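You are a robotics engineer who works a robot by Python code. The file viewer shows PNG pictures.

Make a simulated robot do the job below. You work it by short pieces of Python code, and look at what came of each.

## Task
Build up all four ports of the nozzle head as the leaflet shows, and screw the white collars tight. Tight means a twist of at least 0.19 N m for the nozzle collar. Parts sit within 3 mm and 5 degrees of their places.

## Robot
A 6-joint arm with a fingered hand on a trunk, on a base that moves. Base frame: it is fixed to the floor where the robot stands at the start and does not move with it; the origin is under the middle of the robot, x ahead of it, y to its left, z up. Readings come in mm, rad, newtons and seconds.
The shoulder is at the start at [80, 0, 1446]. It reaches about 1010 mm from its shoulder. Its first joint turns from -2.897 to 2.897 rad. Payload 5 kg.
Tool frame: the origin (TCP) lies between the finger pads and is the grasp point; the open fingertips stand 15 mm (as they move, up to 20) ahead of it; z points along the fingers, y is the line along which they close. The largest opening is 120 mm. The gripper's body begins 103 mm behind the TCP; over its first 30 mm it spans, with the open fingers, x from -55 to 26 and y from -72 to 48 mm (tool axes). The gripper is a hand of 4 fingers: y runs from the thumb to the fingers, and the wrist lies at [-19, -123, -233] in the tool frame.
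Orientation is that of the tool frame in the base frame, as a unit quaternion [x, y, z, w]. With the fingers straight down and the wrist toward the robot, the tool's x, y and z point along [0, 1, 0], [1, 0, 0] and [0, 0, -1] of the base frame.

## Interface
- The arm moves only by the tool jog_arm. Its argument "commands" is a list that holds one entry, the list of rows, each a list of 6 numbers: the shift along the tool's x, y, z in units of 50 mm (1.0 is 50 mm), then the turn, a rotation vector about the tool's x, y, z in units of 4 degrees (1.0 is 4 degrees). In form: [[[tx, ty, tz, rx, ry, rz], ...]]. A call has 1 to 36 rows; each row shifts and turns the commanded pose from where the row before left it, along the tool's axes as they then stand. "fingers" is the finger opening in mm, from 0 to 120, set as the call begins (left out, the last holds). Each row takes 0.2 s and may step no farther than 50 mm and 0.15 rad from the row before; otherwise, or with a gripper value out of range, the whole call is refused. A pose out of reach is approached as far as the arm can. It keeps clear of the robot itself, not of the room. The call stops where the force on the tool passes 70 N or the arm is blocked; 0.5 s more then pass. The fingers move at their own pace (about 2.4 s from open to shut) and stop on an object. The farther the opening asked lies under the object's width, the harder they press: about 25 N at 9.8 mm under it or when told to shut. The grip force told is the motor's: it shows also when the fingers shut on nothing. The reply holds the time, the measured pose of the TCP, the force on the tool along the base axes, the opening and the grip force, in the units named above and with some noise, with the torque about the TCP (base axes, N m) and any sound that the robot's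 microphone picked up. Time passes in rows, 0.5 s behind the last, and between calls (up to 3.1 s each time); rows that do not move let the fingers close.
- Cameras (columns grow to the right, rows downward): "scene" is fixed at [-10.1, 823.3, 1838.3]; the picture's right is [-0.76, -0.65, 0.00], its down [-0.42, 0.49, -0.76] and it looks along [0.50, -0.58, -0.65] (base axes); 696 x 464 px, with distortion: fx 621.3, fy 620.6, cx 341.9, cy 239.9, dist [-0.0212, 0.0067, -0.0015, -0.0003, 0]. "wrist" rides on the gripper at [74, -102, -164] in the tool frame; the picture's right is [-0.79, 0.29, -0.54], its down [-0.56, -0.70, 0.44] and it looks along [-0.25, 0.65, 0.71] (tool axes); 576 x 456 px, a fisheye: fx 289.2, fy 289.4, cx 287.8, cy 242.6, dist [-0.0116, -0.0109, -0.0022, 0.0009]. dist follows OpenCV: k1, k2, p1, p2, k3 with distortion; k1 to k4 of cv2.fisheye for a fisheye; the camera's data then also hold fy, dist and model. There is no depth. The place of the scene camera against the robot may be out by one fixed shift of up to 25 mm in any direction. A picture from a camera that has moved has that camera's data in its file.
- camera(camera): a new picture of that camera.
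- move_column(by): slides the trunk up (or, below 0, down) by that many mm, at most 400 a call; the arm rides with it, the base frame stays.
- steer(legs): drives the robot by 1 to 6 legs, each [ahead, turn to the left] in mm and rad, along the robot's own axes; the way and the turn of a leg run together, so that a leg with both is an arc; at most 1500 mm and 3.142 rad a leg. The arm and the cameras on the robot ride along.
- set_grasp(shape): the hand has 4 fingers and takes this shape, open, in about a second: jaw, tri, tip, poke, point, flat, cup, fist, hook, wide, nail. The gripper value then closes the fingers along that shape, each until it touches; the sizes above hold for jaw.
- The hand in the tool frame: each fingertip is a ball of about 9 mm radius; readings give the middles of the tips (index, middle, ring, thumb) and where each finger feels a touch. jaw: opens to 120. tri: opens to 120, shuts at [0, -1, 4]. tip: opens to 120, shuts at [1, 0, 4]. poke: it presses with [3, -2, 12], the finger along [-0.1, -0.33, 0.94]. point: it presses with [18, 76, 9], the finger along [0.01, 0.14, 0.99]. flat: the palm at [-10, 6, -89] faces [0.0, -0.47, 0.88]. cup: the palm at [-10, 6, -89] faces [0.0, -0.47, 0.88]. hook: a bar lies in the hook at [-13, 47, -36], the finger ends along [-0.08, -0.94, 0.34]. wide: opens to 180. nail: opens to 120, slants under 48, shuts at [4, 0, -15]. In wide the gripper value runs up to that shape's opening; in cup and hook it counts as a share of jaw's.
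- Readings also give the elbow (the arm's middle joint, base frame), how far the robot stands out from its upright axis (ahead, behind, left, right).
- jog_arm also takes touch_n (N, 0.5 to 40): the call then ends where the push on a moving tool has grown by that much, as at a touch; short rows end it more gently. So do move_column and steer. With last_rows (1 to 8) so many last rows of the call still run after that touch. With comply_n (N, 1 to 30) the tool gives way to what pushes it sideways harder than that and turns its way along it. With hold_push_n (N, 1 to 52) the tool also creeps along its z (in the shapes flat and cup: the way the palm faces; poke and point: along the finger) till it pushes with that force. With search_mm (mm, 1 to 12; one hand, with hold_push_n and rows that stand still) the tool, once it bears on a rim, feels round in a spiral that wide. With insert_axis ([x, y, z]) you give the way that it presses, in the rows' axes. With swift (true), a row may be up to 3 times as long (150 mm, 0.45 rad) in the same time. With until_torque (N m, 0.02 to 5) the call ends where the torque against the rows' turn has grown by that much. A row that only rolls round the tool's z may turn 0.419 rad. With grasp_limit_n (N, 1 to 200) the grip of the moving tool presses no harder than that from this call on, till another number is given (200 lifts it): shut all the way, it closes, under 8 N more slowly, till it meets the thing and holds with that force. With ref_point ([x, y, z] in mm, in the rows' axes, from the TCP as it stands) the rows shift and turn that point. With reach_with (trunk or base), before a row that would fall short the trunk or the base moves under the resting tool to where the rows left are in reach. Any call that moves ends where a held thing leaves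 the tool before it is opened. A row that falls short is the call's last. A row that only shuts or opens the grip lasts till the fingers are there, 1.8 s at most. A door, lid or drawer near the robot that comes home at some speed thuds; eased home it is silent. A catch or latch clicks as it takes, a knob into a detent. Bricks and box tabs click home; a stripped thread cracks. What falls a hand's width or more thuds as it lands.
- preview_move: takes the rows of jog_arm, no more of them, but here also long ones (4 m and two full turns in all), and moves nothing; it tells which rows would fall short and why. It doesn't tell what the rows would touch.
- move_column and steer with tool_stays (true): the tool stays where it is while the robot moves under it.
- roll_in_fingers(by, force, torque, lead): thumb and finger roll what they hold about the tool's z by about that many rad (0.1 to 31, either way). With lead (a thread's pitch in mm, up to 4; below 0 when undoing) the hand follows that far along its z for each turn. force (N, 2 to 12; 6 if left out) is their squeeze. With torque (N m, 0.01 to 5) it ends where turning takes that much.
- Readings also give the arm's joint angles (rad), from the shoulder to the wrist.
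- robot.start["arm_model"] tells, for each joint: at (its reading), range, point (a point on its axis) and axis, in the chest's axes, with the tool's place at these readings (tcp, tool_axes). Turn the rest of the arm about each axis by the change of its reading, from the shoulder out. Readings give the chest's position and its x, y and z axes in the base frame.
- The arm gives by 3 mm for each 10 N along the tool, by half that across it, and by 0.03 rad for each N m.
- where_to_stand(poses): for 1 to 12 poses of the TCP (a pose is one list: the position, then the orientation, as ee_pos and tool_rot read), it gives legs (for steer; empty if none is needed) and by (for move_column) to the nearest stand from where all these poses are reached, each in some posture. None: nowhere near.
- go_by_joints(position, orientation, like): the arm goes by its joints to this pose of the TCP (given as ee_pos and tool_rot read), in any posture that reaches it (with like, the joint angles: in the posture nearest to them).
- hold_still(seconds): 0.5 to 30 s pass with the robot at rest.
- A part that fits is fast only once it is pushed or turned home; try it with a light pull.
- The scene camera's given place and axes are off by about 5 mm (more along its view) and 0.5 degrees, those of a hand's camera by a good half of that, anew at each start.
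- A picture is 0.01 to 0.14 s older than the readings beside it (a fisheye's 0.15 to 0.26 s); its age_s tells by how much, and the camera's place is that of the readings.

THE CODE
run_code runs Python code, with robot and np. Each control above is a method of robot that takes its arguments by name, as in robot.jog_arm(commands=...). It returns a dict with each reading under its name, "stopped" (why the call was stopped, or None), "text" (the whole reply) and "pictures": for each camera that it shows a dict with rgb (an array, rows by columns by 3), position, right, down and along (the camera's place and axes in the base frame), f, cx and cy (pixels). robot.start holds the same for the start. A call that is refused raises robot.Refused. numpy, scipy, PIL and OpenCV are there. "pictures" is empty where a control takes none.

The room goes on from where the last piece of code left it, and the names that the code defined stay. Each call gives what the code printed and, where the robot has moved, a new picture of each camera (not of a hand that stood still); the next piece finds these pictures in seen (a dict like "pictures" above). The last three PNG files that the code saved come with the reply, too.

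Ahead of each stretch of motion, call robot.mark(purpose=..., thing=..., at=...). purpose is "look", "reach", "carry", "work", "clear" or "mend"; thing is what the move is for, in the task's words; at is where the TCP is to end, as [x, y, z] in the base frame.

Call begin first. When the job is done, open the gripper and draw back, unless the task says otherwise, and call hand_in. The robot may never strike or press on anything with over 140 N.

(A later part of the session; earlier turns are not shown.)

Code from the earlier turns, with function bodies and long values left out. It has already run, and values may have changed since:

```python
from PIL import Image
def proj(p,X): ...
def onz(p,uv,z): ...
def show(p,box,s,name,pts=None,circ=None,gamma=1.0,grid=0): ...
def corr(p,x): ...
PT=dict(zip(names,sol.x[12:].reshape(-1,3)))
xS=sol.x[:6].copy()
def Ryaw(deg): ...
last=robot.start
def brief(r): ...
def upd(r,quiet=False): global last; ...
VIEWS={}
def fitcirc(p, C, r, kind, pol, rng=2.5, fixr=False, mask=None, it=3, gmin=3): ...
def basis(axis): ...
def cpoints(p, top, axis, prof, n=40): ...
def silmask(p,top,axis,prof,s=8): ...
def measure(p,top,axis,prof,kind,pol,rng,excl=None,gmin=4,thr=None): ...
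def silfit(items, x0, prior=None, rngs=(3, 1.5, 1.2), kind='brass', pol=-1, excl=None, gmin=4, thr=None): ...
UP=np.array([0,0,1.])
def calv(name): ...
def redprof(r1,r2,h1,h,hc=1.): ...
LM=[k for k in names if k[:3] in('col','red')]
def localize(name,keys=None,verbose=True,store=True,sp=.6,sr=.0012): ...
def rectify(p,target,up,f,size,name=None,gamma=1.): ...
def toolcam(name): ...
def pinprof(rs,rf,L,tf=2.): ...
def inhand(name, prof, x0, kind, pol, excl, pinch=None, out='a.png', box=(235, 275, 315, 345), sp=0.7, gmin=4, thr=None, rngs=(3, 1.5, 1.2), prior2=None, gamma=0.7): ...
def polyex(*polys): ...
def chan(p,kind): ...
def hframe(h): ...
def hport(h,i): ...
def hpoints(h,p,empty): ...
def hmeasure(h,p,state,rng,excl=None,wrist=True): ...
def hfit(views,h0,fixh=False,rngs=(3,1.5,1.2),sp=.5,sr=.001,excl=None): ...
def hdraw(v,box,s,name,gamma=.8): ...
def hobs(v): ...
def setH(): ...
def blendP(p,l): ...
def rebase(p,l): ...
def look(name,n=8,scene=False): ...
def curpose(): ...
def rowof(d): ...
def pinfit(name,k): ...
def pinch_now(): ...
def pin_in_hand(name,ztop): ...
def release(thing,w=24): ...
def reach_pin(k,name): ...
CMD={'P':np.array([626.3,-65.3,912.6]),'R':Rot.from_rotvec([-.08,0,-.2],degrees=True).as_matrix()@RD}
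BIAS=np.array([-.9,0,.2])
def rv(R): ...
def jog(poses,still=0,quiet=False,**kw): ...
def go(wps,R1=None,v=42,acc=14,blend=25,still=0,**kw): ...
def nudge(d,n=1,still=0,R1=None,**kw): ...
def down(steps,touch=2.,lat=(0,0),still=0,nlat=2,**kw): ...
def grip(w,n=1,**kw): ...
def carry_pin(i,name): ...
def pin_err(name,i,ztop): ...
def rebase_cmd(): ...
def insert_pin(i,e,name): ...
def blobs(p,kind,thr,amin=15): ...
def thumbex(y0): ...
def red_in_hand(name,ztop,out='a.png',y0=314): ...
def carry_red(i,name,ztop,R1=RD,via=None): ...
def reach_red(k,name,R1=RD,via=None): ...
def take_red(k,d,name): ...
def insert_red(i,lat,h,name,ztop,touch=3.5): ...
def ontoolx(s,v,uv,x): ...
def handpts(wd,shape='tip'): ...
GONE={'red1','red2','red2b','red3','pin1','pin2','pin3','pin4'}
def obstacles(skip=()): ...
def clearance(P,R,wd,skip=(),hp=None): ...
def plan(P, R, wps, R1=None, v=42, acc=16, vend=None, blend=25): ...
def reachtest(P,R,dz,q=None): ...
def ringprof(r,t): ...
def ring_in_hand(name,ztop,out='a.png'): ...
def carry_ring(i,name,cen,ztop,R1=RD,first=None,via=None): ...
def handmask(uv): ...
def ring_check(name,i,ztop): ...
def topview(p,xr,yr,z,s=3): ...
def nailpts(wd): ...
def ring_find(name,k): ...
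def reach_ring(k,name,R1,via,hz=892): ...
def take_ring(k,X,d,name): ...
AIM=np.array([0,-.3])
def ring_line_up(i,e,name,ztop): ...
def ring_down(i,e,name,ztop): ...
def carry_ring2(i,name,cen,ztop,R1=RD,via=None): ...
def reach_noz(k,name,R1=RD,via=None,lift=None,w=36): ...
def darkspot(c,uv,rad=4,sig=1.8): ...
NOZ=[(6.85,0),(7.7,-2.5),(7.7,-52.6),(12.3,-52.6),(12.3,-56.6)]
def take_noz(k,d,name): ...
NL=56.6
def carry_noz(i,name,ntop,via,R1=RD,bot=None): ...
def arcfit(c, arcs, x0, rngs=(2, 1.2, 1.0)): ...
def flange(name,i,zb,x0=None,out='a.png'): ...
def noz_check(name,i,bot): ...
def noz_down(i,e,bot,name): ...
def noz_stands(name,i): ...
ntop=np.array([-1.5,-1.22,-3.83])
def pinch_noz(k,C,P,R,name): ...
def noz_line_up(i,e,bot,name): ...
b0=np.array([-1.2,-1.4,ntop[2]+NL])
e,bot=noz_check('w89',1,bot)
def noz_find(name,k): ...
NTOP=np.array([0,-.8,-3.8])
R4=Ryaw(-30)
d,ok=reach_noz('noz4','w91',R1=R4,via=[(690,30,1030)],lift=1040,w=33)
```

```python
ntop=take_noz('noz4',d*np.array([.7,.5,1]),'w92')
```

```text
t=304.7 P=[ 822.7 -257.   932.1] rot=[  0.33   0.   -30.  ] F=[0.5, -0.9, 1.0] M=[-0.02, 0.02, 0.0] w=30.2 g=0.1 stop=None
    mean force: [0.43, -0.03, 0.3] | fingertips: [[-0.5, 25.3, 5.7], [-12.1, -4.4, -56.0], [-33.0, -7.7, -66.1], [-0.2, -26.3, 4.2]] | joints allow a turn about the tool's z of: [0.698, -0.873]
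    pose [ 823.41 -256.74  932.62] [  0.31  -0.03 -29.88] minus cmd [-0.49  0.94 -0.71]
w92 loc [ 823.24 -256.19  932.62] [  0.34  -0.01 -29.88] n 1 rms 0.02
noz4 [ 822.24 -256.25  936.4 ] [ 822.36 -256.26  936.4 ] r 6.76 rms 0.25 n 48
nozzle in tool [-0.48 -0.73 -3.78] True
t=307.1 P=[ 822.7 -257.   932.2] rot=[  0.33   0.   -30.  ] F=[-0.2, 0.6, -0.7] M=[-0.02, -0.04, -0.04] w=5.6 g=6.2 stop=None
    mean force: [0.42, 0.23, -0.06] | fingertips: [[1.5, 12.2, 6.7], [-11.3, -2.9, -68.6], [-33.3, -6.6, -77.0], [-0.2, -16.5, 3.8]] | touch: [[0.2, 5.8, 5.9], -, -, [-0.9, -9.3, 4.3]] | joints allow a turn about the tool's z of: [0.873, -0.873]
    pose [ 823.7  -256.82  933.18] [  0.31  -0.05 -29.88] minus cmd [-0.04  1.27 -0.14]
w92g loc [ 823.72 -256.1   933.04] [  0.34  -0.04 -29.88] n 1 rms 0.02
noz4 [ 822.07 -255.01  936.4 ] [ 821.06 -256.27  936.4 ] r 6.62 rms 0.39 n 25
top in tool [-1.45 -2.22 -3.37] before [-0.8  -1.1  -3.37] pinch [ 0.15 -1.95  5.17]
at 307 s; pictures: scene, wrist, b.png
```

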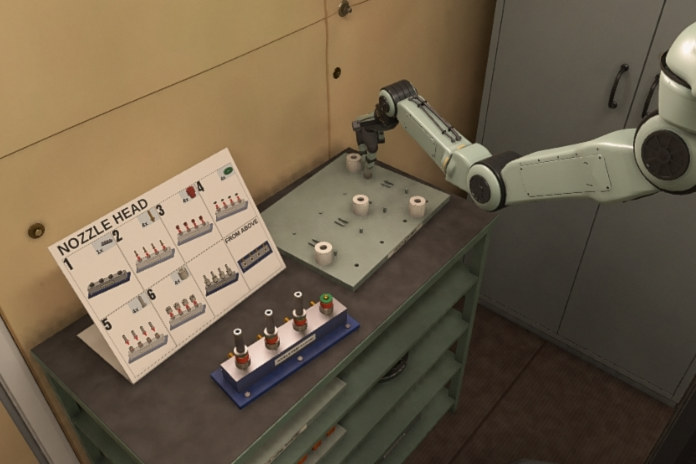

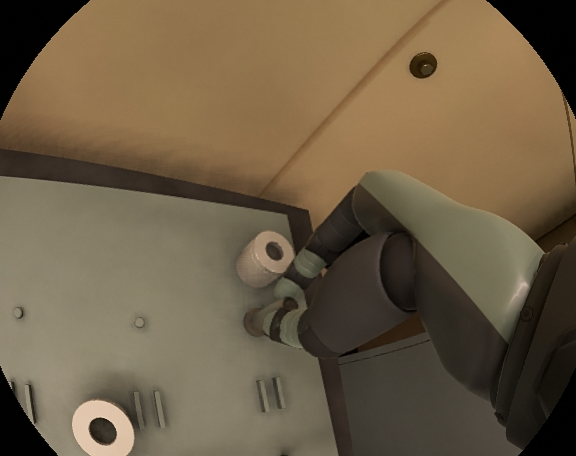

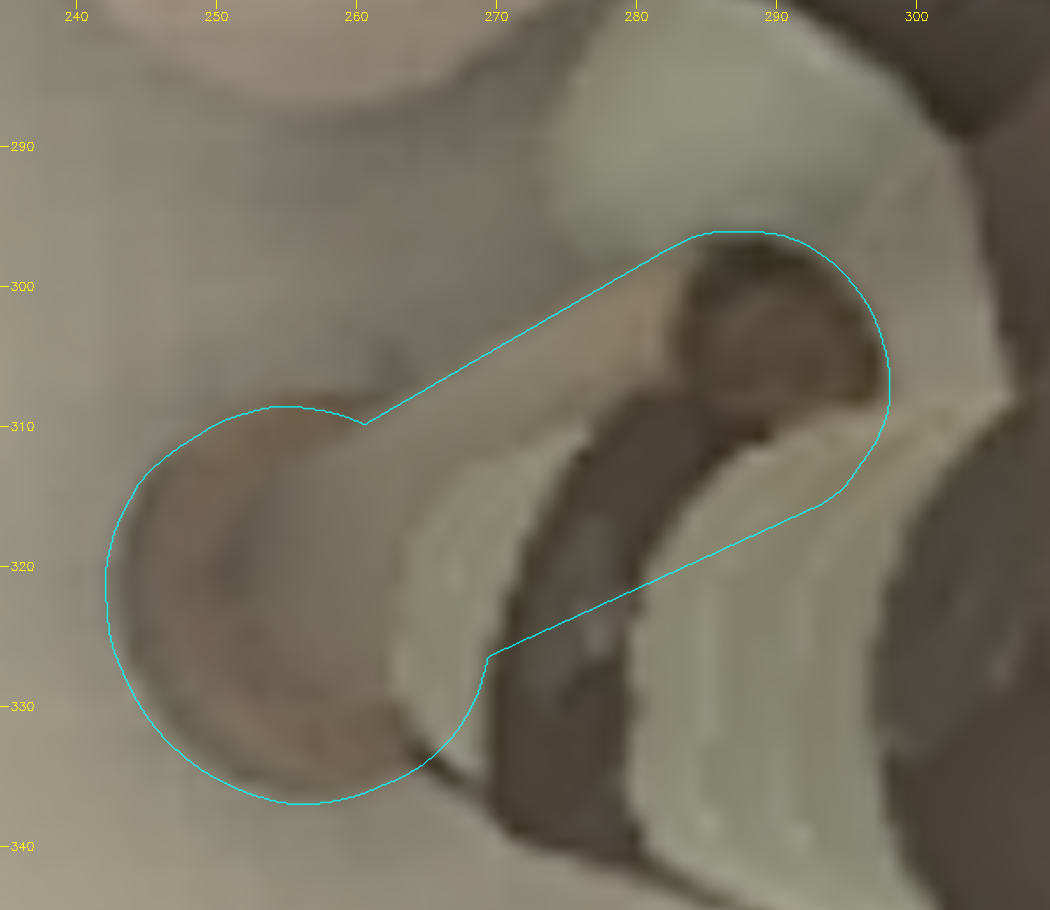

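```python
GONE.add('noz4'); b0=np.array([-1.2,-1.6,ntop[2]+NL])
carry_noz(0,'w93',ntop,[],bot=b0)
e,bot=flange('w93',0,b0[2],x0=b0)
if np.linalg.norm(e[:2])<4 and 4.5<e[2]<11 and last['width']>3: e,bot=noz_line_up(0,e,bot,'w94')
```

```text
t=311.8 P=[ 569.2  203.  1006.9] rot=[-0.08 -0.24 -0.32] F=[-0.1, -0.2, -0.3] M=[-0.03, -0.01, 0.01] w=7.1 g=5.4 stop=None
    mean force: [0.19, -0.3, -0.56] | fingertips: [[1.5, 12.2, 6.7], [-11.3, -2.9, -68.6], [-33.9, -5.5, -78.1], [1.3, -17.4, 3.0]] | touch: [[0.5, 6.7, 4.5], -, -, [-0.8, -8.9, 4.6]] | joints allow a turn about the tool's z of: [0.524, -1.396]
    pose [ 569.22  203.91 1007.66] [-0.16 -0.22 -0.3 ] minus cmd [ 0.6   1.03 -0.9 ]
w93 pose [ 569.31  203.82 1007.58] [-0.17 -0.22 -0.28] d [0.05 0.06 0.13] n 177 med 0.11
nominal bottom - pin tip [1.79 0.5  5.82]
flange - pin tip [0.15 0.24 5.82] [(29, -0.05, 0.43), (6, 0.72, 0.16), (18, -0.26, 0.29)] in tool [-1.47 -3.24 53.22]
ring - port [-1.38  0.24 16.  ] [(20, 0.02, 0.14)]
t=312.9 P=[ 569.7  202.4 1004. ] rot=[-0.08 -0.24 -0.32] F=[-0.6, 0.7, -0.9] M=[0.01, -0.02, 0.0] w=7.1 g=6.4 stop=None
    mean force: [0.14, 0.34, -1.0] | fingertips: [[1.5, 12.2, 6.7], [-11.3, -2.9, -68.6], [-33.9, -5.5, -78.1], [1.3, -17.4, 3.0]] | touch: [[-0.1, 6.1, 4.5], -, -, [-0.1, -9.1, 3.6]] | joints allow a turn about the tool's z of: [0.698, -1.571]
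    pose [ 570.15  202.52 1004.63] [-0.17 -0.32 -0.22] minus cmd [ 0.8  -0.76  0.09]
w94 pose [ 569.31  202.52 1004.02] [-0.14 -0.26 -0.23] d [-0.4   0.71 -0.08] n 178 med 0.11
flange - pin tip [ 0.41 -1.18  2.25] [(36, -0.09, 0.44), (10, 0.42, 0.18), (17, -0.54, 0.24)] in tool [-1.61 -3.02 53.22]
ring - port [-1.27  0.32 16.  ] [(20, 0.01, 0.12)]
at 313 s; pictures: scene, wrist, c.png, a.png
```

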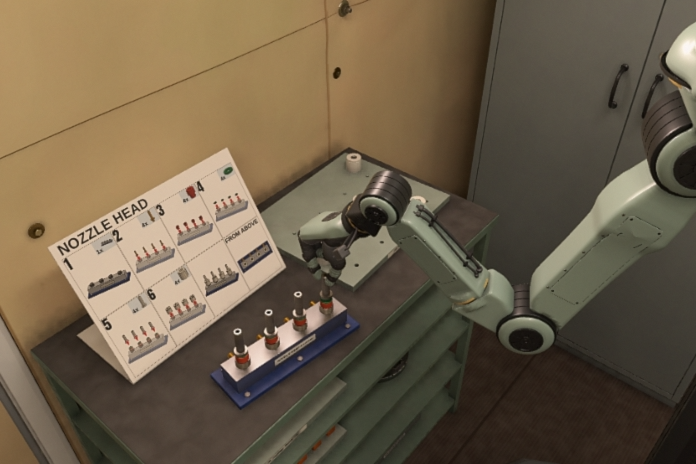

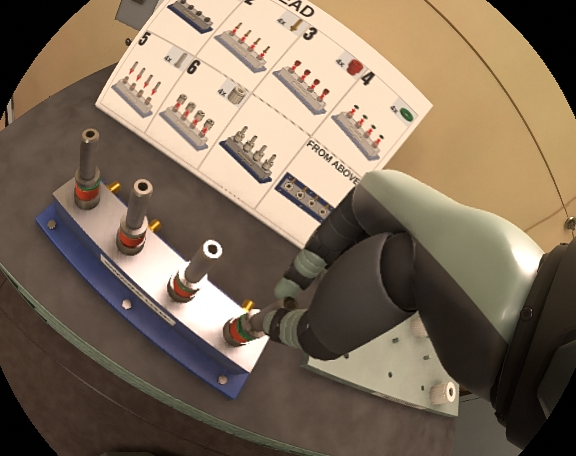

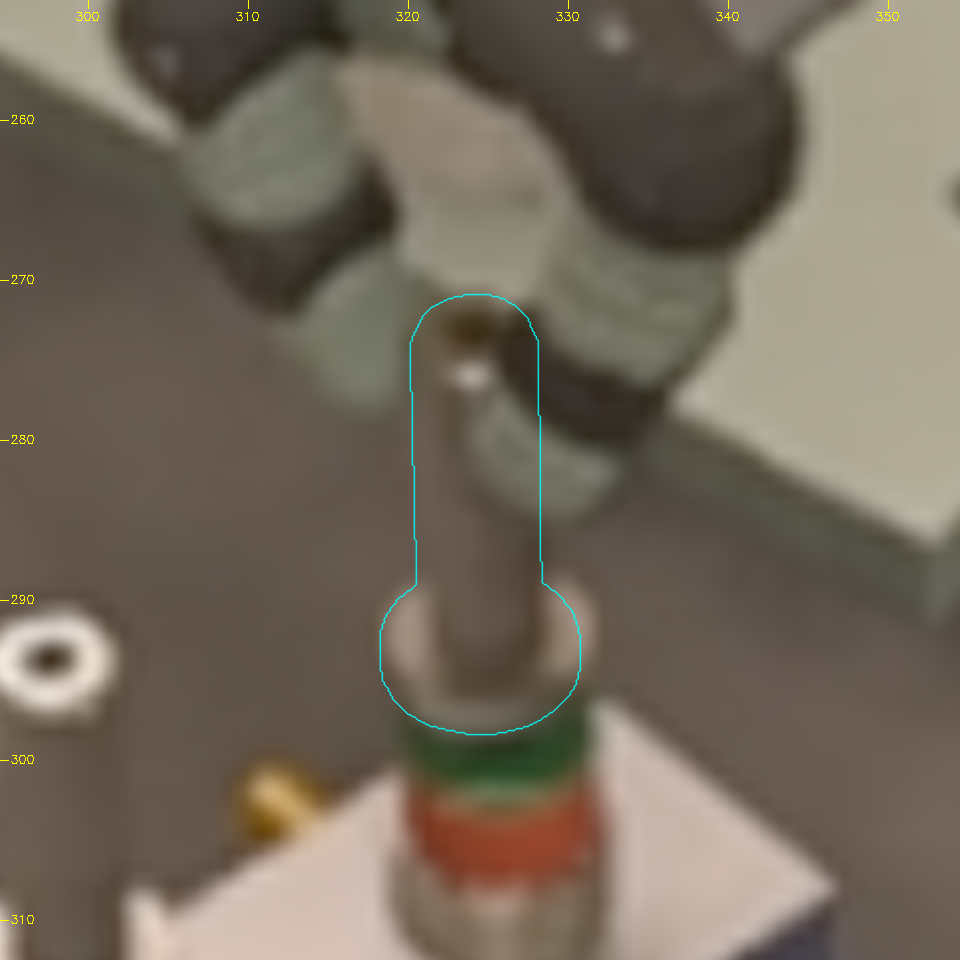

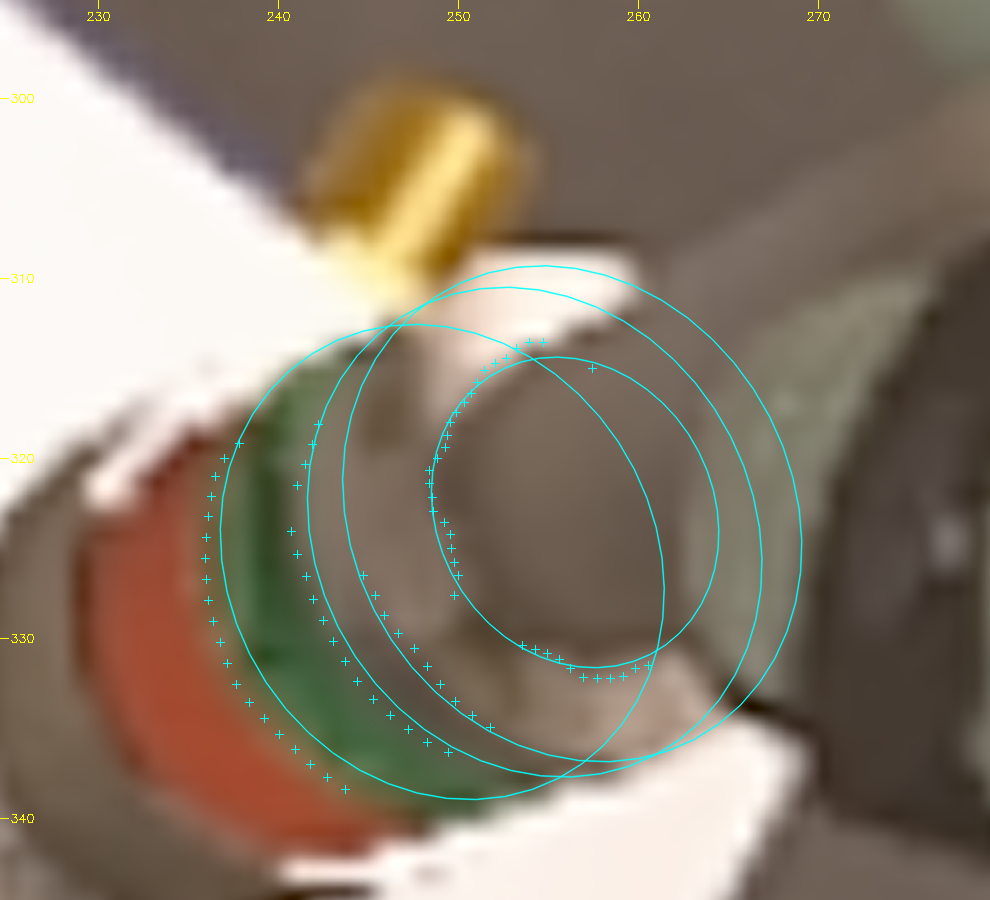

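```python
rebase_cmd(); down([.6,.8]+[1.0]*9,touch=2.5,lat=(-.9,.6))
e,bot=noz_check('w95',0,bot)
if e[2]<-2.3 and last['stopped']:
    release('grey nozzle',w=36); noz_stands('w96',0)
```

```text
t=315.3 P=[568.2 202.2 997.8] rot=[-0.08 -0.24 -0.16] F=[-0.7, -0.2, 0.5] M=[0.01, -0.03, 0.02] w=7.5 g=6.2 stop=stopped in row 9: the force on the tool changed by as much as was asked; the commanded pose now lies on the row's line, as far along as the tool got
    fingertips: [[2.4, 10.6, 5.8], [-11.3, -2.9, -68.6], [-33.9, -5.5, -78.1], [1.3, -17.4, 3.0]] | touch: [[0.0, 6.4, 6.7], -, -, [-1.4, -9.0, 4.0]] | joints allow a turn about the tool's z of: [0.698, -1.571] | stopped in row 9: the force on the tool changed by as much as was asked; the commanded pose now lies on the row's line, as far along as the tool got
    pose [567.83 202.84 998.76] [-0.23 -0.26 -0.23] minus cmd [-1.86 -0.28  0.2 ]
w95 pose [567.48 202.71 998.47] [-0.22 -0.23 -0.25] d [-0.11  0.34  0.04] n 182 med 0.11
flange - pin tip [-0.32 -1.59 -3.3 ] [(25, -0.28, 0.27), (6, -0.05, 0.13), (12, 0.18, 0.28)] in tool [-2.13 -1.9  53.23]
ring - port [-0.9   0.27 16.  ] [(20, 0.0, 0.14)]
t=317.0 P=[568.2 202.2 997.5] rot=[-0.08 -0.24 -0.16] F=[0.4, -0.5, -0.8] M=[-0.01, 0.0, -0.04] w=36.6 g=0.0 stop=None
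    mean force: [0.27, -0.12, 0.1] | fingertips: [[1.6, 26.7, 5.5], [-10.9, -3.8, -55.9], [-32.7, -8.8, -65.4], [-0.7, -29.4, 4.4]] | joints allow a turn about the tool's z of: [0.698, -1.571]
    pose [567.94 202.83 998.64] [-0.23 -0.23 -0.23] minus cmd [-1.75 -0.28  0.08]
w96 pose [567.41 202.5  998.24] [-0.22 -0.21 -0.24] d [-0.04  0.67  0.04] n 180 med 0.12
n0 [ 564.25  200.86 1001.63] [ 564.68  201.04 1001.63] r 6.64 rms 0.27 n 48
top - nominal [-1.43 -0.93  0.  ] True
at 317 s; pictures: scene, wrist, a.png, c.png
```

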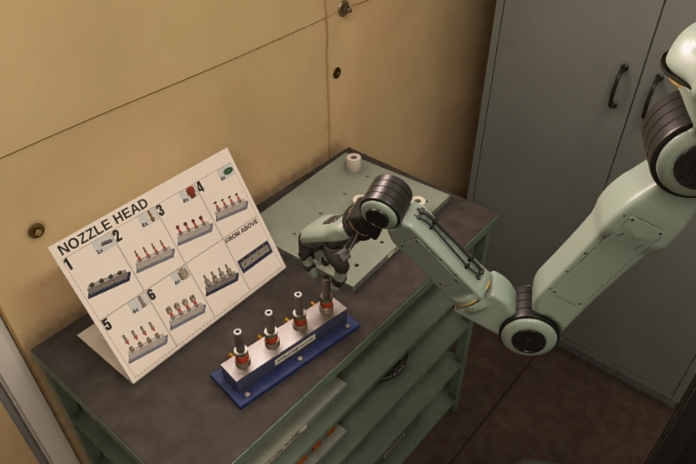

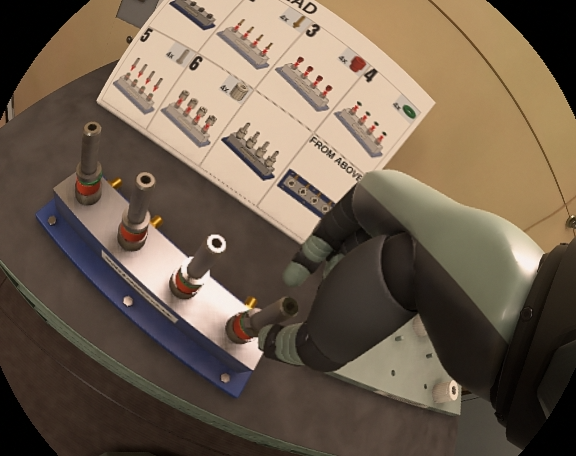

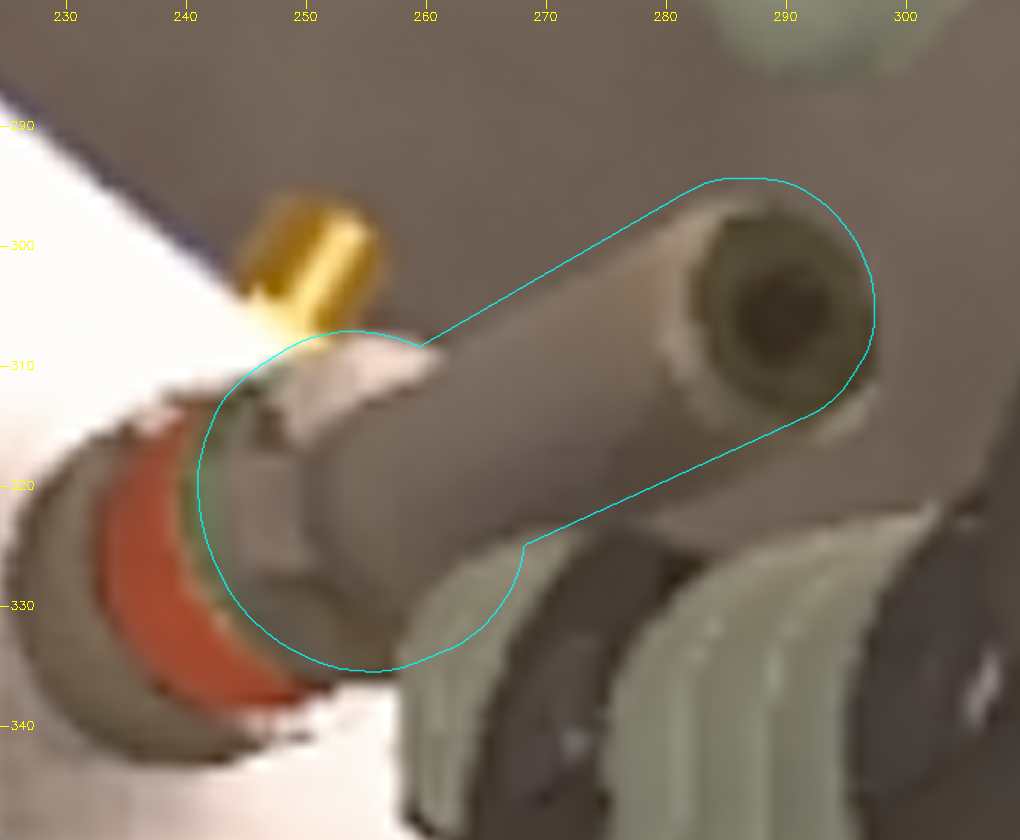

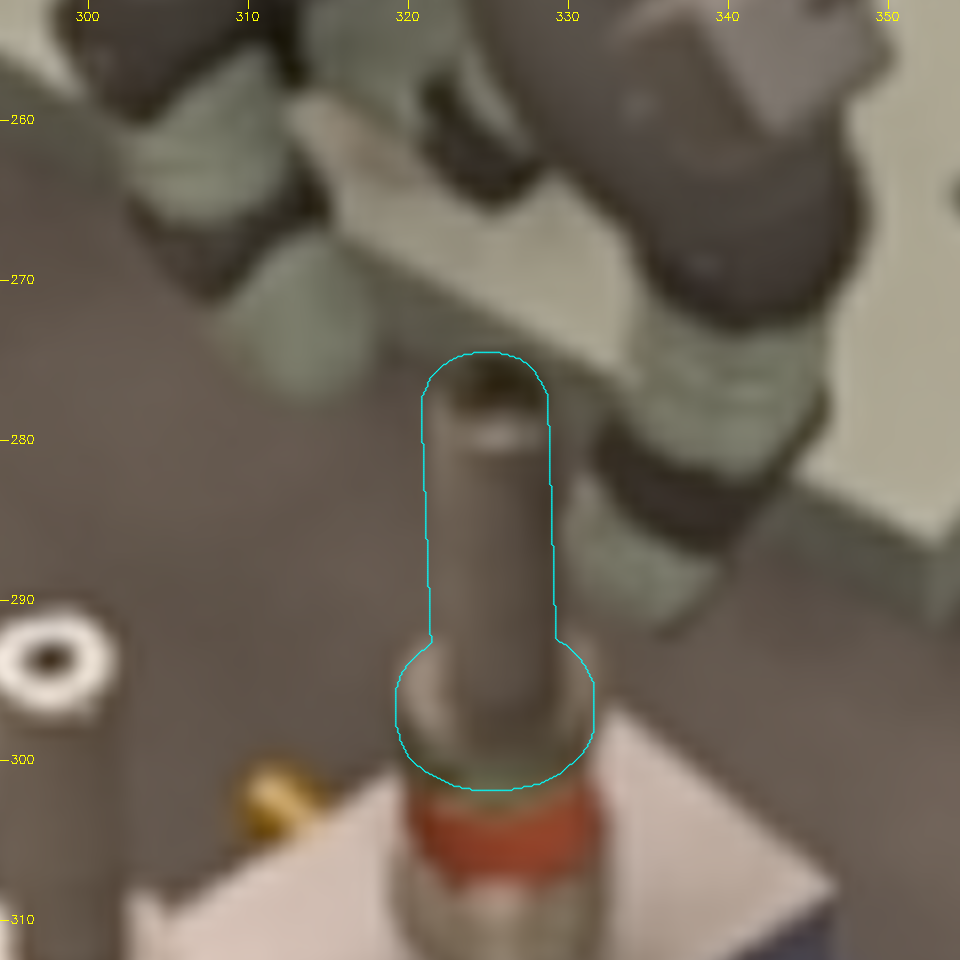

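```python
COL=[(17.3,0),(18.5,-1.5),(18.5,-38)]
ims=[]
for v,k in [('w91','colD'),('w79g','colB'),('w73','colA'),('w67','colB')][:3]+[('w78','colB')]:
    c=calv(v); u=proj(c,PT[k]-[0,0,19])[0].astype(int); f=fitcirc(c,PT[k],8.5,'R',1,rng=3); g=fitcirc(c,f['C'],17.5,'R',-1,rng=3); print(v,k,f['C'],f['r'],f['rms'],g['C'],g['r'],g['rms'])
    ims.append(show(c,(u[0]-42,u[1]-42,u[0]+42,u[1]+42),7,None,circ=[silmask(c,f['C'],UP,COL)[1]],gamma=1.3))
Image.fromarray(np.vstack([np.hstack(ims[:2]),np.hstack(ims[2:])])).save('a.png')
for dz in [-50,-20,10]:
    print('dz',dz)
    for nm,P in [('colD',(874,-262,914)),('colC',(629,-210,914)),('colCup',(629,-210,1040)),('colA',(692,67,914)),('p1hi',(566,202,1060)),('p1',(566,202,950)),('p4hi',(595,404,1060)),('p4',(595,404,950))]:
        out=[]
        for yaw in [-35,0,30,58]:
            q,e=reachtest(P,Ryaw(yaw),dz); out.append('y%d q4 %.2f q5 %.2f q6 %.2f e%.0f'%(yaw,q[3],q[4],q[5],e))
        print('  ',nm,' | '.join(out))
```

```text
w91 colD [ 873.97 -261.96  917.63] 8.571305477055505 0.23940405933426814 [ 873.91 -262.02  917.63] 19.371703438629858 0.25112438959032873
w79g colB [ 741.34 -126.19  917.63] 8.620322558611594 0.27686246607351067 [ 741.03 -125.99  917.63] 19.435048031957102 0.3113568411702925
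w73 colA [692.51  67.32 917.61] 8.708085836452412 0.17004440916372135 [692.46  67.38 917.61] 19.417789126204692 0.30084025174677537
w78 colB [ 741.04 -126.28  917.63] 8.712491310233604 0.23581179066985827 [ 741.07 -126.15  917.63] 19.367188383555817 0.3275826452441377
dz -50
   colD y-35 q4 0.21 q5 -0.28 q6 -0.74 e3 | y0 q4 0.21 q5 0.34 q6 -0.75 e14 | y30 q4 0.21 q5 0.61 q6 -0.95 e50 | y58 q4 0.21 q5 0.66 q6 -1.17 e92
   colC y-35 q4 1.81 q5 -0.16 q6 -1.46 e0 | y0 q4 1.74 q5 0.29 q6 -1.48 e0 | y30 q4 1.55 q5 0.57 q6 -1.64 e0 | y58 q4 1.29 q5 0.67 q6 -1.83 e0
   colCup y-35 q4 1.98 q5 -0.16 q6 -1.79 e0 | y0 q4 1.91 q5 0.30 q6 -1.79 e0 | y30 q4 1.72 q5 0.60 q6 -1.90 e0 | y58 q4 1.47 q5 0.75 q6 -2.05 e0
   colA y-35 q4 1.63 q5 -0.47 q6 -1.56 e0 | y0 q4 1.71 q5 -0.06 q6 -1.41 e0 | y30 q4 1.63 q5 0.32 q6 -1.45 e0 | y58 q4 1.43 q5 0.57 q6 -1.60 e0
   p1hi y-35 q4 2.03 q5 -0.71 q6 -2.10 e0 | y0 q4 2.18 q5 -0.30 q6 -1.95 e0 | y30 q4 2.17 q5 0.14 q6 -1.92 e0 | y58 q4 2.05 q5 0.50 q6 -1.97 e0
   p1 y-35 q4 1.90 q5 -0.63 q6 -1.87 e0 | y0 q4 2.05 q5 -0.28 q6 -1.64 e0 | y30 q4 2.04 q5 0.13 q6 -1.60 e0 | y58 q4 1.93 q5 0.46 q6 -1.71 e0
   p4hi y-35 q4 1.42 q5 -0.71 q6 -1.99 e0 | y0 q4 1.68 q5 -0.45 q6 -1.80 e0 | y30 q4 1.75 q5 -0.08 q6 -1.71 e0 | y58 q4 1.68 q5 0.27 q6 -1.72 e0
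   p4 y-35 q4 1.28 q5 -0.66 q6 -1.80 e0 | y0 q4 1.56 q5 -0.44 q6 -1.57 e0 | y30 q4 1.63 q5 -0.08 q6 -1.45 e0 | y58 q4 1.56 q5 0.27 q6 -1.47 e0
dz -20
   colD y-35 q4 0.21 q5 -0.30 q6 -0.69 e12 | y0 q4 0.21 q5 0.35 q6 -0.69 e23 | y30 q4 0.21 q5 0.63 q6 -0.90 e58 | y58 q4 0.21 q5 0.66 q6 -1.13 e99
   colC y-35 q4 1.75 q5 -0.16 q6 -1.38 e0 | y0 q4 1.68 q5 0.29 q6 -1.40 e0 | y30 q4 1.49 q5 0.56 q6 -1.58 e0 | y58 q4 1.22 q5 0.66 q6 -1.77 e0
   colCup y-35 q4 1.95 q5 -0.16 q6 -1.71 e0 | y0 q4 1.88 q5 0.29 q6 -1.72 e0 | y30 q4 1.69 q5 0.59 q6 -1.84 e0 | y58 q4 1.44 q5 0.72 q6 -2.00 e0
   colA y-35 q4 1.57 q5 -0.47 q6 -1.49 e0 | y0 q4 1.66 q5 -0.06 q6 -1.33 e0 | y30 q4 1.57 q5 0.32 q6 -1.38 e0 | y58 q4 1.37 q5 0.57 q6 -1.54 e0
   p1hi y-35 q4 2.00 q5 -0.68 q6 -2.04 e0 | y0 q4 2.15 q5 -0.29 q6 -1.87 e0 | y30 q4 2.15 q5 0.13 q6 -1.83 e0 | y58 q4 2.03 q5 0.48 q6 -1.90 e0
   p1 y-35 q4 1.85 q5 -0.62 q6 -1.80 e0 | y0 q4 2.00 q5 -0.27 q6 -1.56 e0 | y30 q4 1.99 q5 0.13 q6 -1.52 e0 | y58 q4 1.88 q5 0.45 q6 -1.63 e0
   p4hi y-35 q4 1.39 q5 -0.70 q6 -1.94 e0 | y0 q4 1.66 q5 -0.44 q6 -1.74 e0 | y30 q4 1.73 q5 -0.08 q6 -1.64 e0 | y58 q4 1.66 q5 0.27 q6 -1.65 e0
   p4 y-35 q4 1.23 q5 -0.65 q6 -1.74 e0 | y0 q4 1.51 q5 -0.44 q6 -1.50 e0 | y30 q4 1.58 q5 -0.09 q6 -1.37 e0 | y58 q4 1.51 q5 0.27 q6 -1.40 e0
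dz 10
   colD y-35 q4 0.21 q5 -0.31 q6 -0.63 e22 | y0 q4 0.21 q5 0.37 q6 -0.64 e33 | y30 q4 0.21 q5 0.64 q6 -0.86 e67 | y58 q4 0.21 q5 0.67 q6 -1.08 e108
   colC y-35 q4 1.69 q5 -0.17 q6 -1.29 e0 | y0 q4 1.62 q5 0.30 q6 -1.32 e0 | y30 q4 1.42 q5 0.56 q6 -1.51 e0 | y58 q4 1.15 q5 0.65 q6 -1.70 e0
   colCup y-35 q4 1.91 q5 -0.16 q6 -1.63 e0 | y0 q4 1.84 q5 0.29 q6 -1.65 e0 | y30 q4 1.65 q5 0.58 q6 -1.78 e0 | y58 q4 1.40 q5 0.71 q6 -1.95 e0
   colA y-35 q4 1.51 q5 -0.48 q6 -1.42 e0 | y0 q4 1.59 q5 -0.06 q6 -1.25 e0 | y30 q4 1.51 q5 0.33 q6 -1.30 e0 | y58 q4 1.30 q5 0.57 q6 -1.47 e0
   p1hi y-35 q4 1.97 q5 -0.66 q6 -1.98 e0 | y0 q4 2.12 q5 -0.28 q6 -1.78 e0 | y30 q4 2.11 q5 0.13 q6 -1.75 e0 | y58 q4 1.99 q5 0.47 q6 -1.83 e0
   p1 y-35 q4 1.80 q5 -0.61 q6 -1.73 e0 | y0 q4 1.94 q5 -0.28 q6 -1.48 e0 | y30 q4 1.94 q5 0.13 q6 -1.43 e0 | y58 q4 1.82 q5 0.45 q6 -1.56 e0
   p4hi y-35 q4 1.36 q5 -0.68 q6 -1.89 e0 | y0 q4 1.62 q5 -0.44 q6 -1.68 e0 | y30 q4 1.70 q5 -0.08 q6 -1.57 e0 | y58 q4 1.63 q5 0.27 q6 -1.59 e0
   p4 y-35 q4 1.16 q5 -0.65 q6 -1.68 e0 | y0 q4 1.45 q5 -0.44 q6 -1.43 e0 | y30 q4 1.52 q5 -0.09 q6 -1.30 e0 | y58 q4 1.45 q5 0.28 q6 -1.32 e0
at 317 s; pictures: a.png
```

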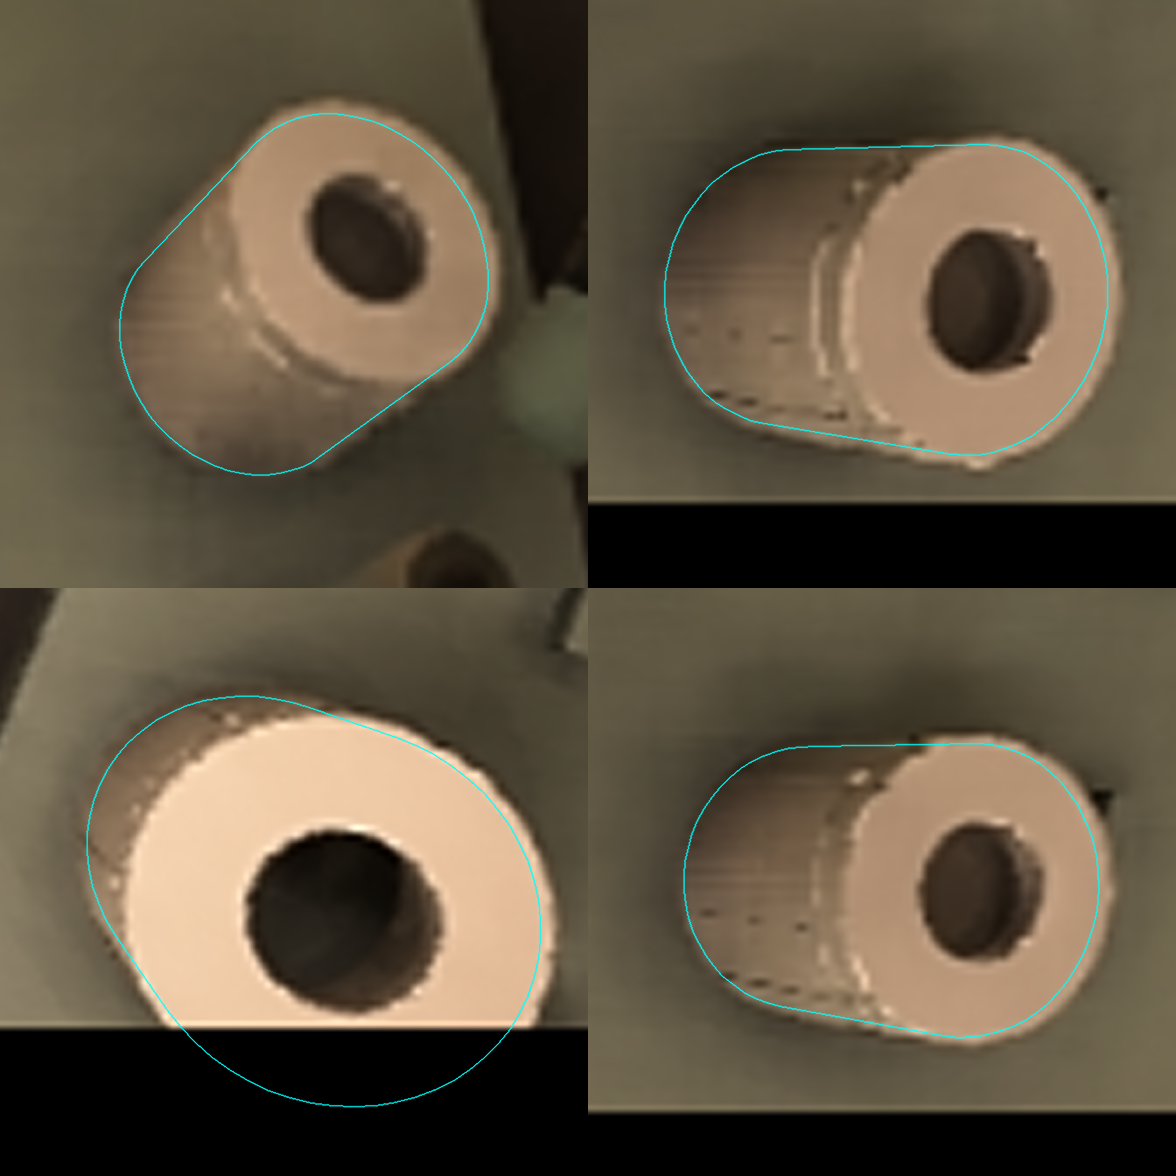

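```python
COL=[(19.4,0),(19.4,-37.8)]; CH=37.8
CTOP=np.array([-2.,0,-3.5])
P=curpose()[0]; robot.mark(purpose='clear',thing='grey nozzle',at=[float(v) for v in P+[0,0,35]])
upd(robot.move_column(by=35))
RA=Ryaw(42)
robot.mark(purpose='reach',thing='white collar',at=[float(v) for v in PT['colA']-RA@CTOP])
upd(robot.set_grasp(shape='tri'))
def col_find(name,k):
    c=calv(name); u=darkspot(c,proj(c,PT[k])[0],rad=7,sig=5); C0=np.ravel(onz(c,u,PT[k][2]))
    f=fitcirc(c,PT[k],8.7,'R',1,rng=4); f=fitcirc(c,f['C'],8.7,'R',1,rng=1.5); print(k,C0,f['C'],'r %.2f rms %.2f n %d'%(f['r'],f['rms'],f['n']))
    return f['C'],f['rms']<.4 and f['n']>30 and np.linalg.norm(f['C']-PT[k])<2.5 and abs(f['r']-8.7)<.5
def reach_col(k,name,R1,via=None,lift=None,w=58):
    tg=PT[k]-R1@CTOP; robot.mark(purpose='reach',thing='white collar',at=[float(v) for v in tg])
    rebase_cmd(); P=CMD['P']+BIAS
    go(([np.r_[P[:2],lift]] if lift else [])+(via or [])+[tg+[0,0,75],tg+[0,0,22]],R1,still=3,blend=26,acc=13,fingers=w)
    look(name,scene=True); P,R=localize(name,sp=.35,sr=.001); C,ok=col_find(name,k); print('collar in tool',R.T@(C-P),ok)
    show(corr(VIEWS[name+'_s'],xS),(215,260,365,390),7,'b.png',grid=10,gamma=.8)
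    show(calv(name),(215,235,355,375),7,'a.png',circ=[silmask(calv(name),C,UP,COL)[1]],grid=10,gamma=.8)
    return C,P,R,ok
C,P,R,ok=reach_col('colA','w97',RA,via=[(640,120,1034)])
```

```text
t=318.1 P=[ 567.8  202.  1031.8] rot=[-0.08 -0.24 -0.16] F=[0.1, -0.9, -0.3] M=[-0.01, 0.03, 0.01] w=36.6 g=0.1 stop=None
    fingertips: [[1.6, 26.7, 5.5], [-10.9, -3.8, -55.9], [-32.7, -8.8, -65.4], [-0.7, -29.4, 4.4]]
t=319.0 P=[ 567.6  201.9 1032.2] rot=[-0.08 -0.24 -0.16] F=[0.4, 0.2, -0.7] M=[-0.01, -0.02, 0.0] w=113.2 g=0.0 stop=None
    fingertips: [[10.0, 65.6, 4.2], [-12.1, 65.7, 5.8], [-32.7, -8.8, -65.4], [0.4, -69.4, 3.9]]
t=324.1 P=[691.7  69.2 935.1] rot=[ 0.17  0.17 42.46] F=[0.6, 1.2, -0.1] M=[0.0, -0.01, 0.02] w=58.1 g=0.1 stop=None
    mean force: [0.03, 0.2, -0.19] | fingertips: [[11.5, 38.0, 5.1], [-11.8, 37.9, 4.6], [-33.0, -8.9, -65.3], [0.4, -38.7, 4.1]] | joints allow a turn about the tool's z of: [2.618, -1.396]
    pose [691.26  69.32 934.52] [ 0.   -0.05 42.38] minus cmd [-0.8   0.51 -1.39]
w97 loc [691.38  70.05 934.64] [ 0.04 -0.08 42.39] n 1 rms 0.02
colA [692.53  67.99 917.61] [692.21  67.51 917.61] r 8.65 rms 0.20 n 48
collar in tool [-2.44 -1.12 17.03] True
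at 324 s; pictures: scene, wrist, b.png, a.png
```

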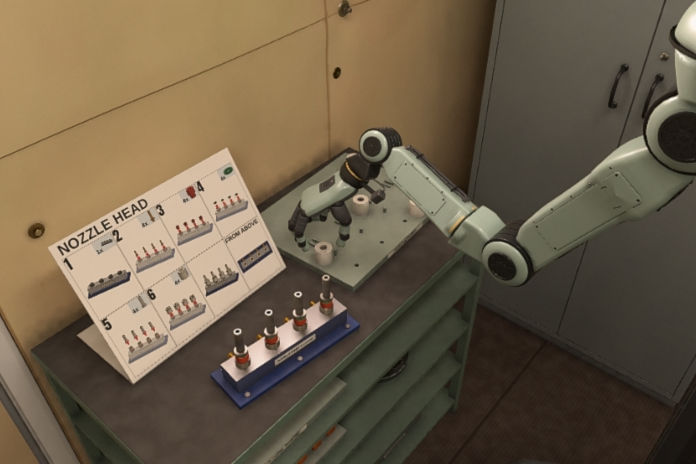

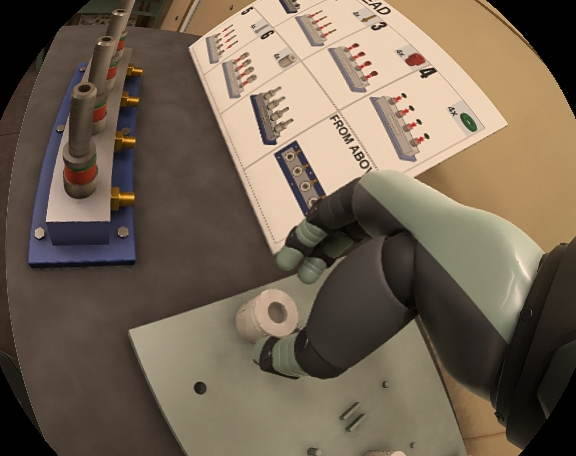

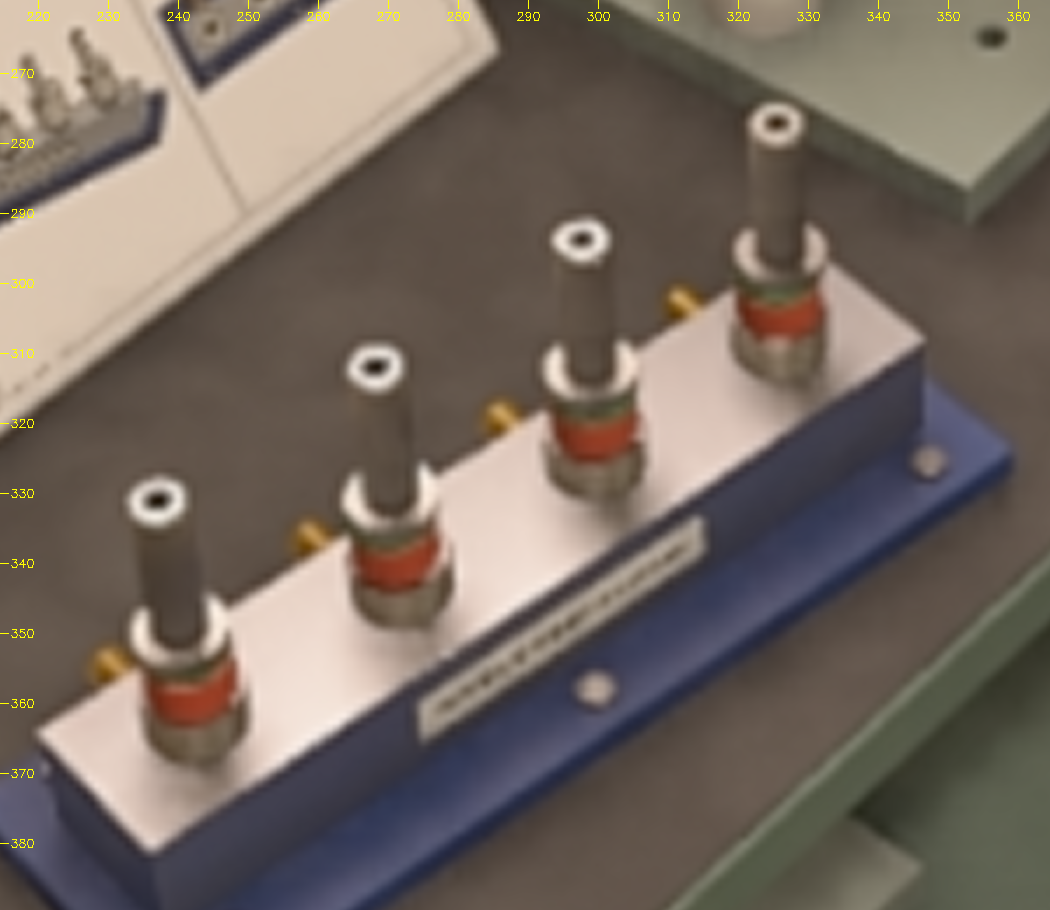

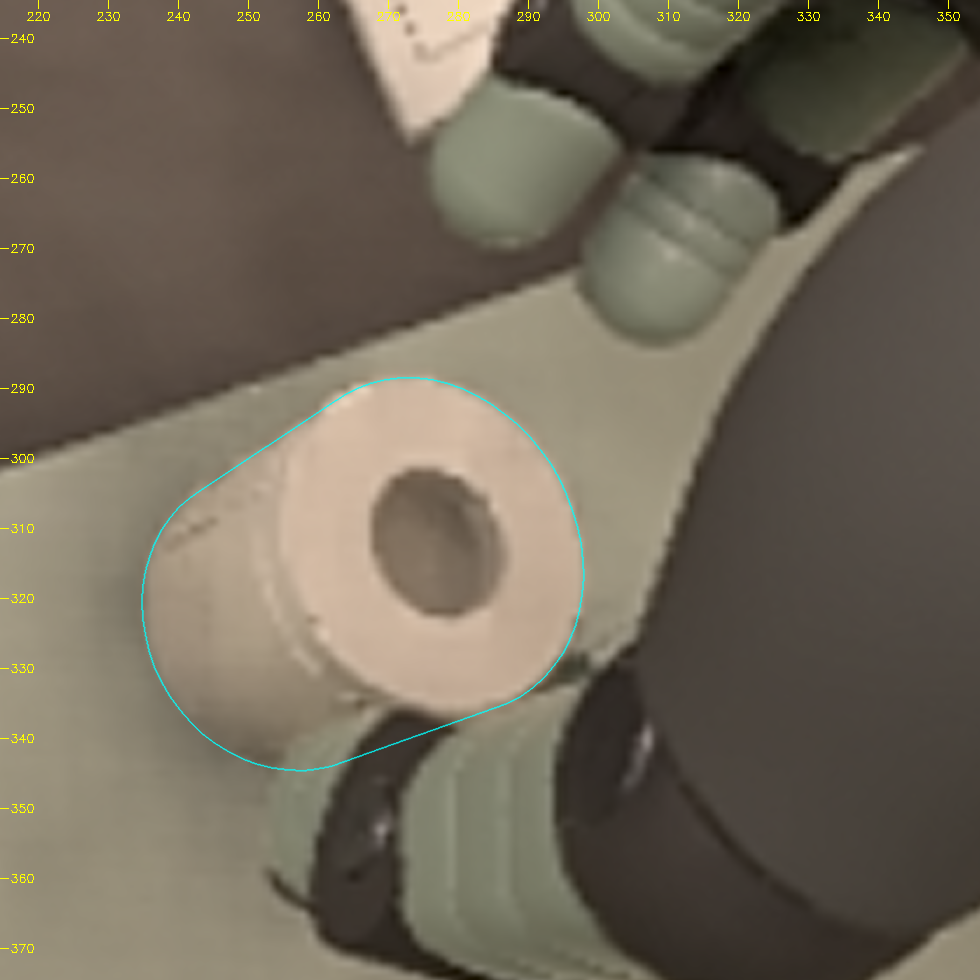

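```python
CTOP=np.array([0.,0,-4.5])
def take_col(k,C,P,R,name):
    d=C-R@CTOP-P; d[:2]*=.85
    rebase_cmd(); P=CMD['P']+BIAS
    go([P+[d[0],d[1],-6],P+d],None,v=10,acc=7,blend=3,still=2)
    look(name); P,R=localize(name,sp=.35,sr=.001); C,ok=col_find(name,k); e=R.T@(C-P); print('collar in tool',e,ok)
    assert ok and np.linalg.norm(e[:2]-CTOP[:2])<3
    c=e-CTOP; c[2]=0 if abs(c[2])<1.5 else c[2]
    nudge(R@c*.8,n=1,still=5,fingers=0,grasp_limit_n=7)
    if k in LM: LM.remove(k)
    look(name+'g',scene=True); P,R=localize(name+'g',sp=.35,sr=.001); C2,ok=col_find(name+'g',k); print('top in tool',R.T@(C2-P),'before',R.T@(C-P))
    show(calv(name+'g'),(230,255,330,355),10,'b.png',circ=[silmask(calv(name+'g'),C2,UP,COL)[1]],grid=10,gamma=.9)
    return R.T@(C2-P)
ctop=take_col('colA',C,P,R,'w98')
s=corr(VIEWS['w98g_s'],xS); show(s,(275,165,385,275),9,'c.png',grid=10,gamma=.7)
```

```text
t=325.4 P=[693.   66.1 914.7] rot=[ 0.25  0.08 42.35] F=[-0.9, -0.3, -0.3] M=[-0.02, 0.02, 0.01] w=58.1 g=0.1 stop=None
    mean force: [0.29, -0.27, 0.12] | fingertips: [[11.5, 38.0, 5.1], [-11.8, 37.9, 4.6], [-33.0, -8.9, -65.3], [0.4, -38.7, 4.1]] | joints allow a turn about the tool's z of: [2.967, -1.396]
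    pose [692.78  66.31 914.52] [ 0.13  0.12 42.34] minus cmd [ 0.36 -0.86  1.63]
w98 loc [692.62  66.98 914.48] [ 0.17  0.11 42.35] n 1 rms 0.02
colA [692.69  68.06 917.61] [692.36  67.58 917.61] r 8.68 rms 0.24 n 48
collar in tool [ 0.63  0.2  -3.13] True
t=328.1 P=[691.8  67.  913.1] rot=[ 0.25  0.08 42.35] F=[0.0, 0.4, -0.1] M=[0.04, -0.03, -0.01] w=30.6 g=7.3 stop=None
    mean force: [0.03, 0.27, 0.55] | fingertips: [[11.1, 21.4, 4.9], [-10.5, 23.5, 4.4], [-32.5, -6.0, -77.2], [-0.1, -27.3, 2.7]] | touch: [[9.2, 15.9, 5.1], [-7.5, 17.0, 5.0], -, [-1.2, -21.0, 4.0]] | joints allow a turn about the tool's z of: [2.967, -1.396]
    pose [692.04  67.41 913.62] [ 0.23  0.   42.38] minus cmd [-0.16 -0.25  0.74]
w98g loc [692.3   67.81 913.74] [ 0.24 -0.02 42.39] n 1 rms 0.02
colA [691.83  67.52 917.61] [691.59  66.76 917.61] r 8.52 rms 0.32 n 48
top in tool [-0.28 -1.23 -3.88] before [-0.19 -0.11 -3.88]
at 328 s; pictures: scene, wrist, b.png, c.png
```

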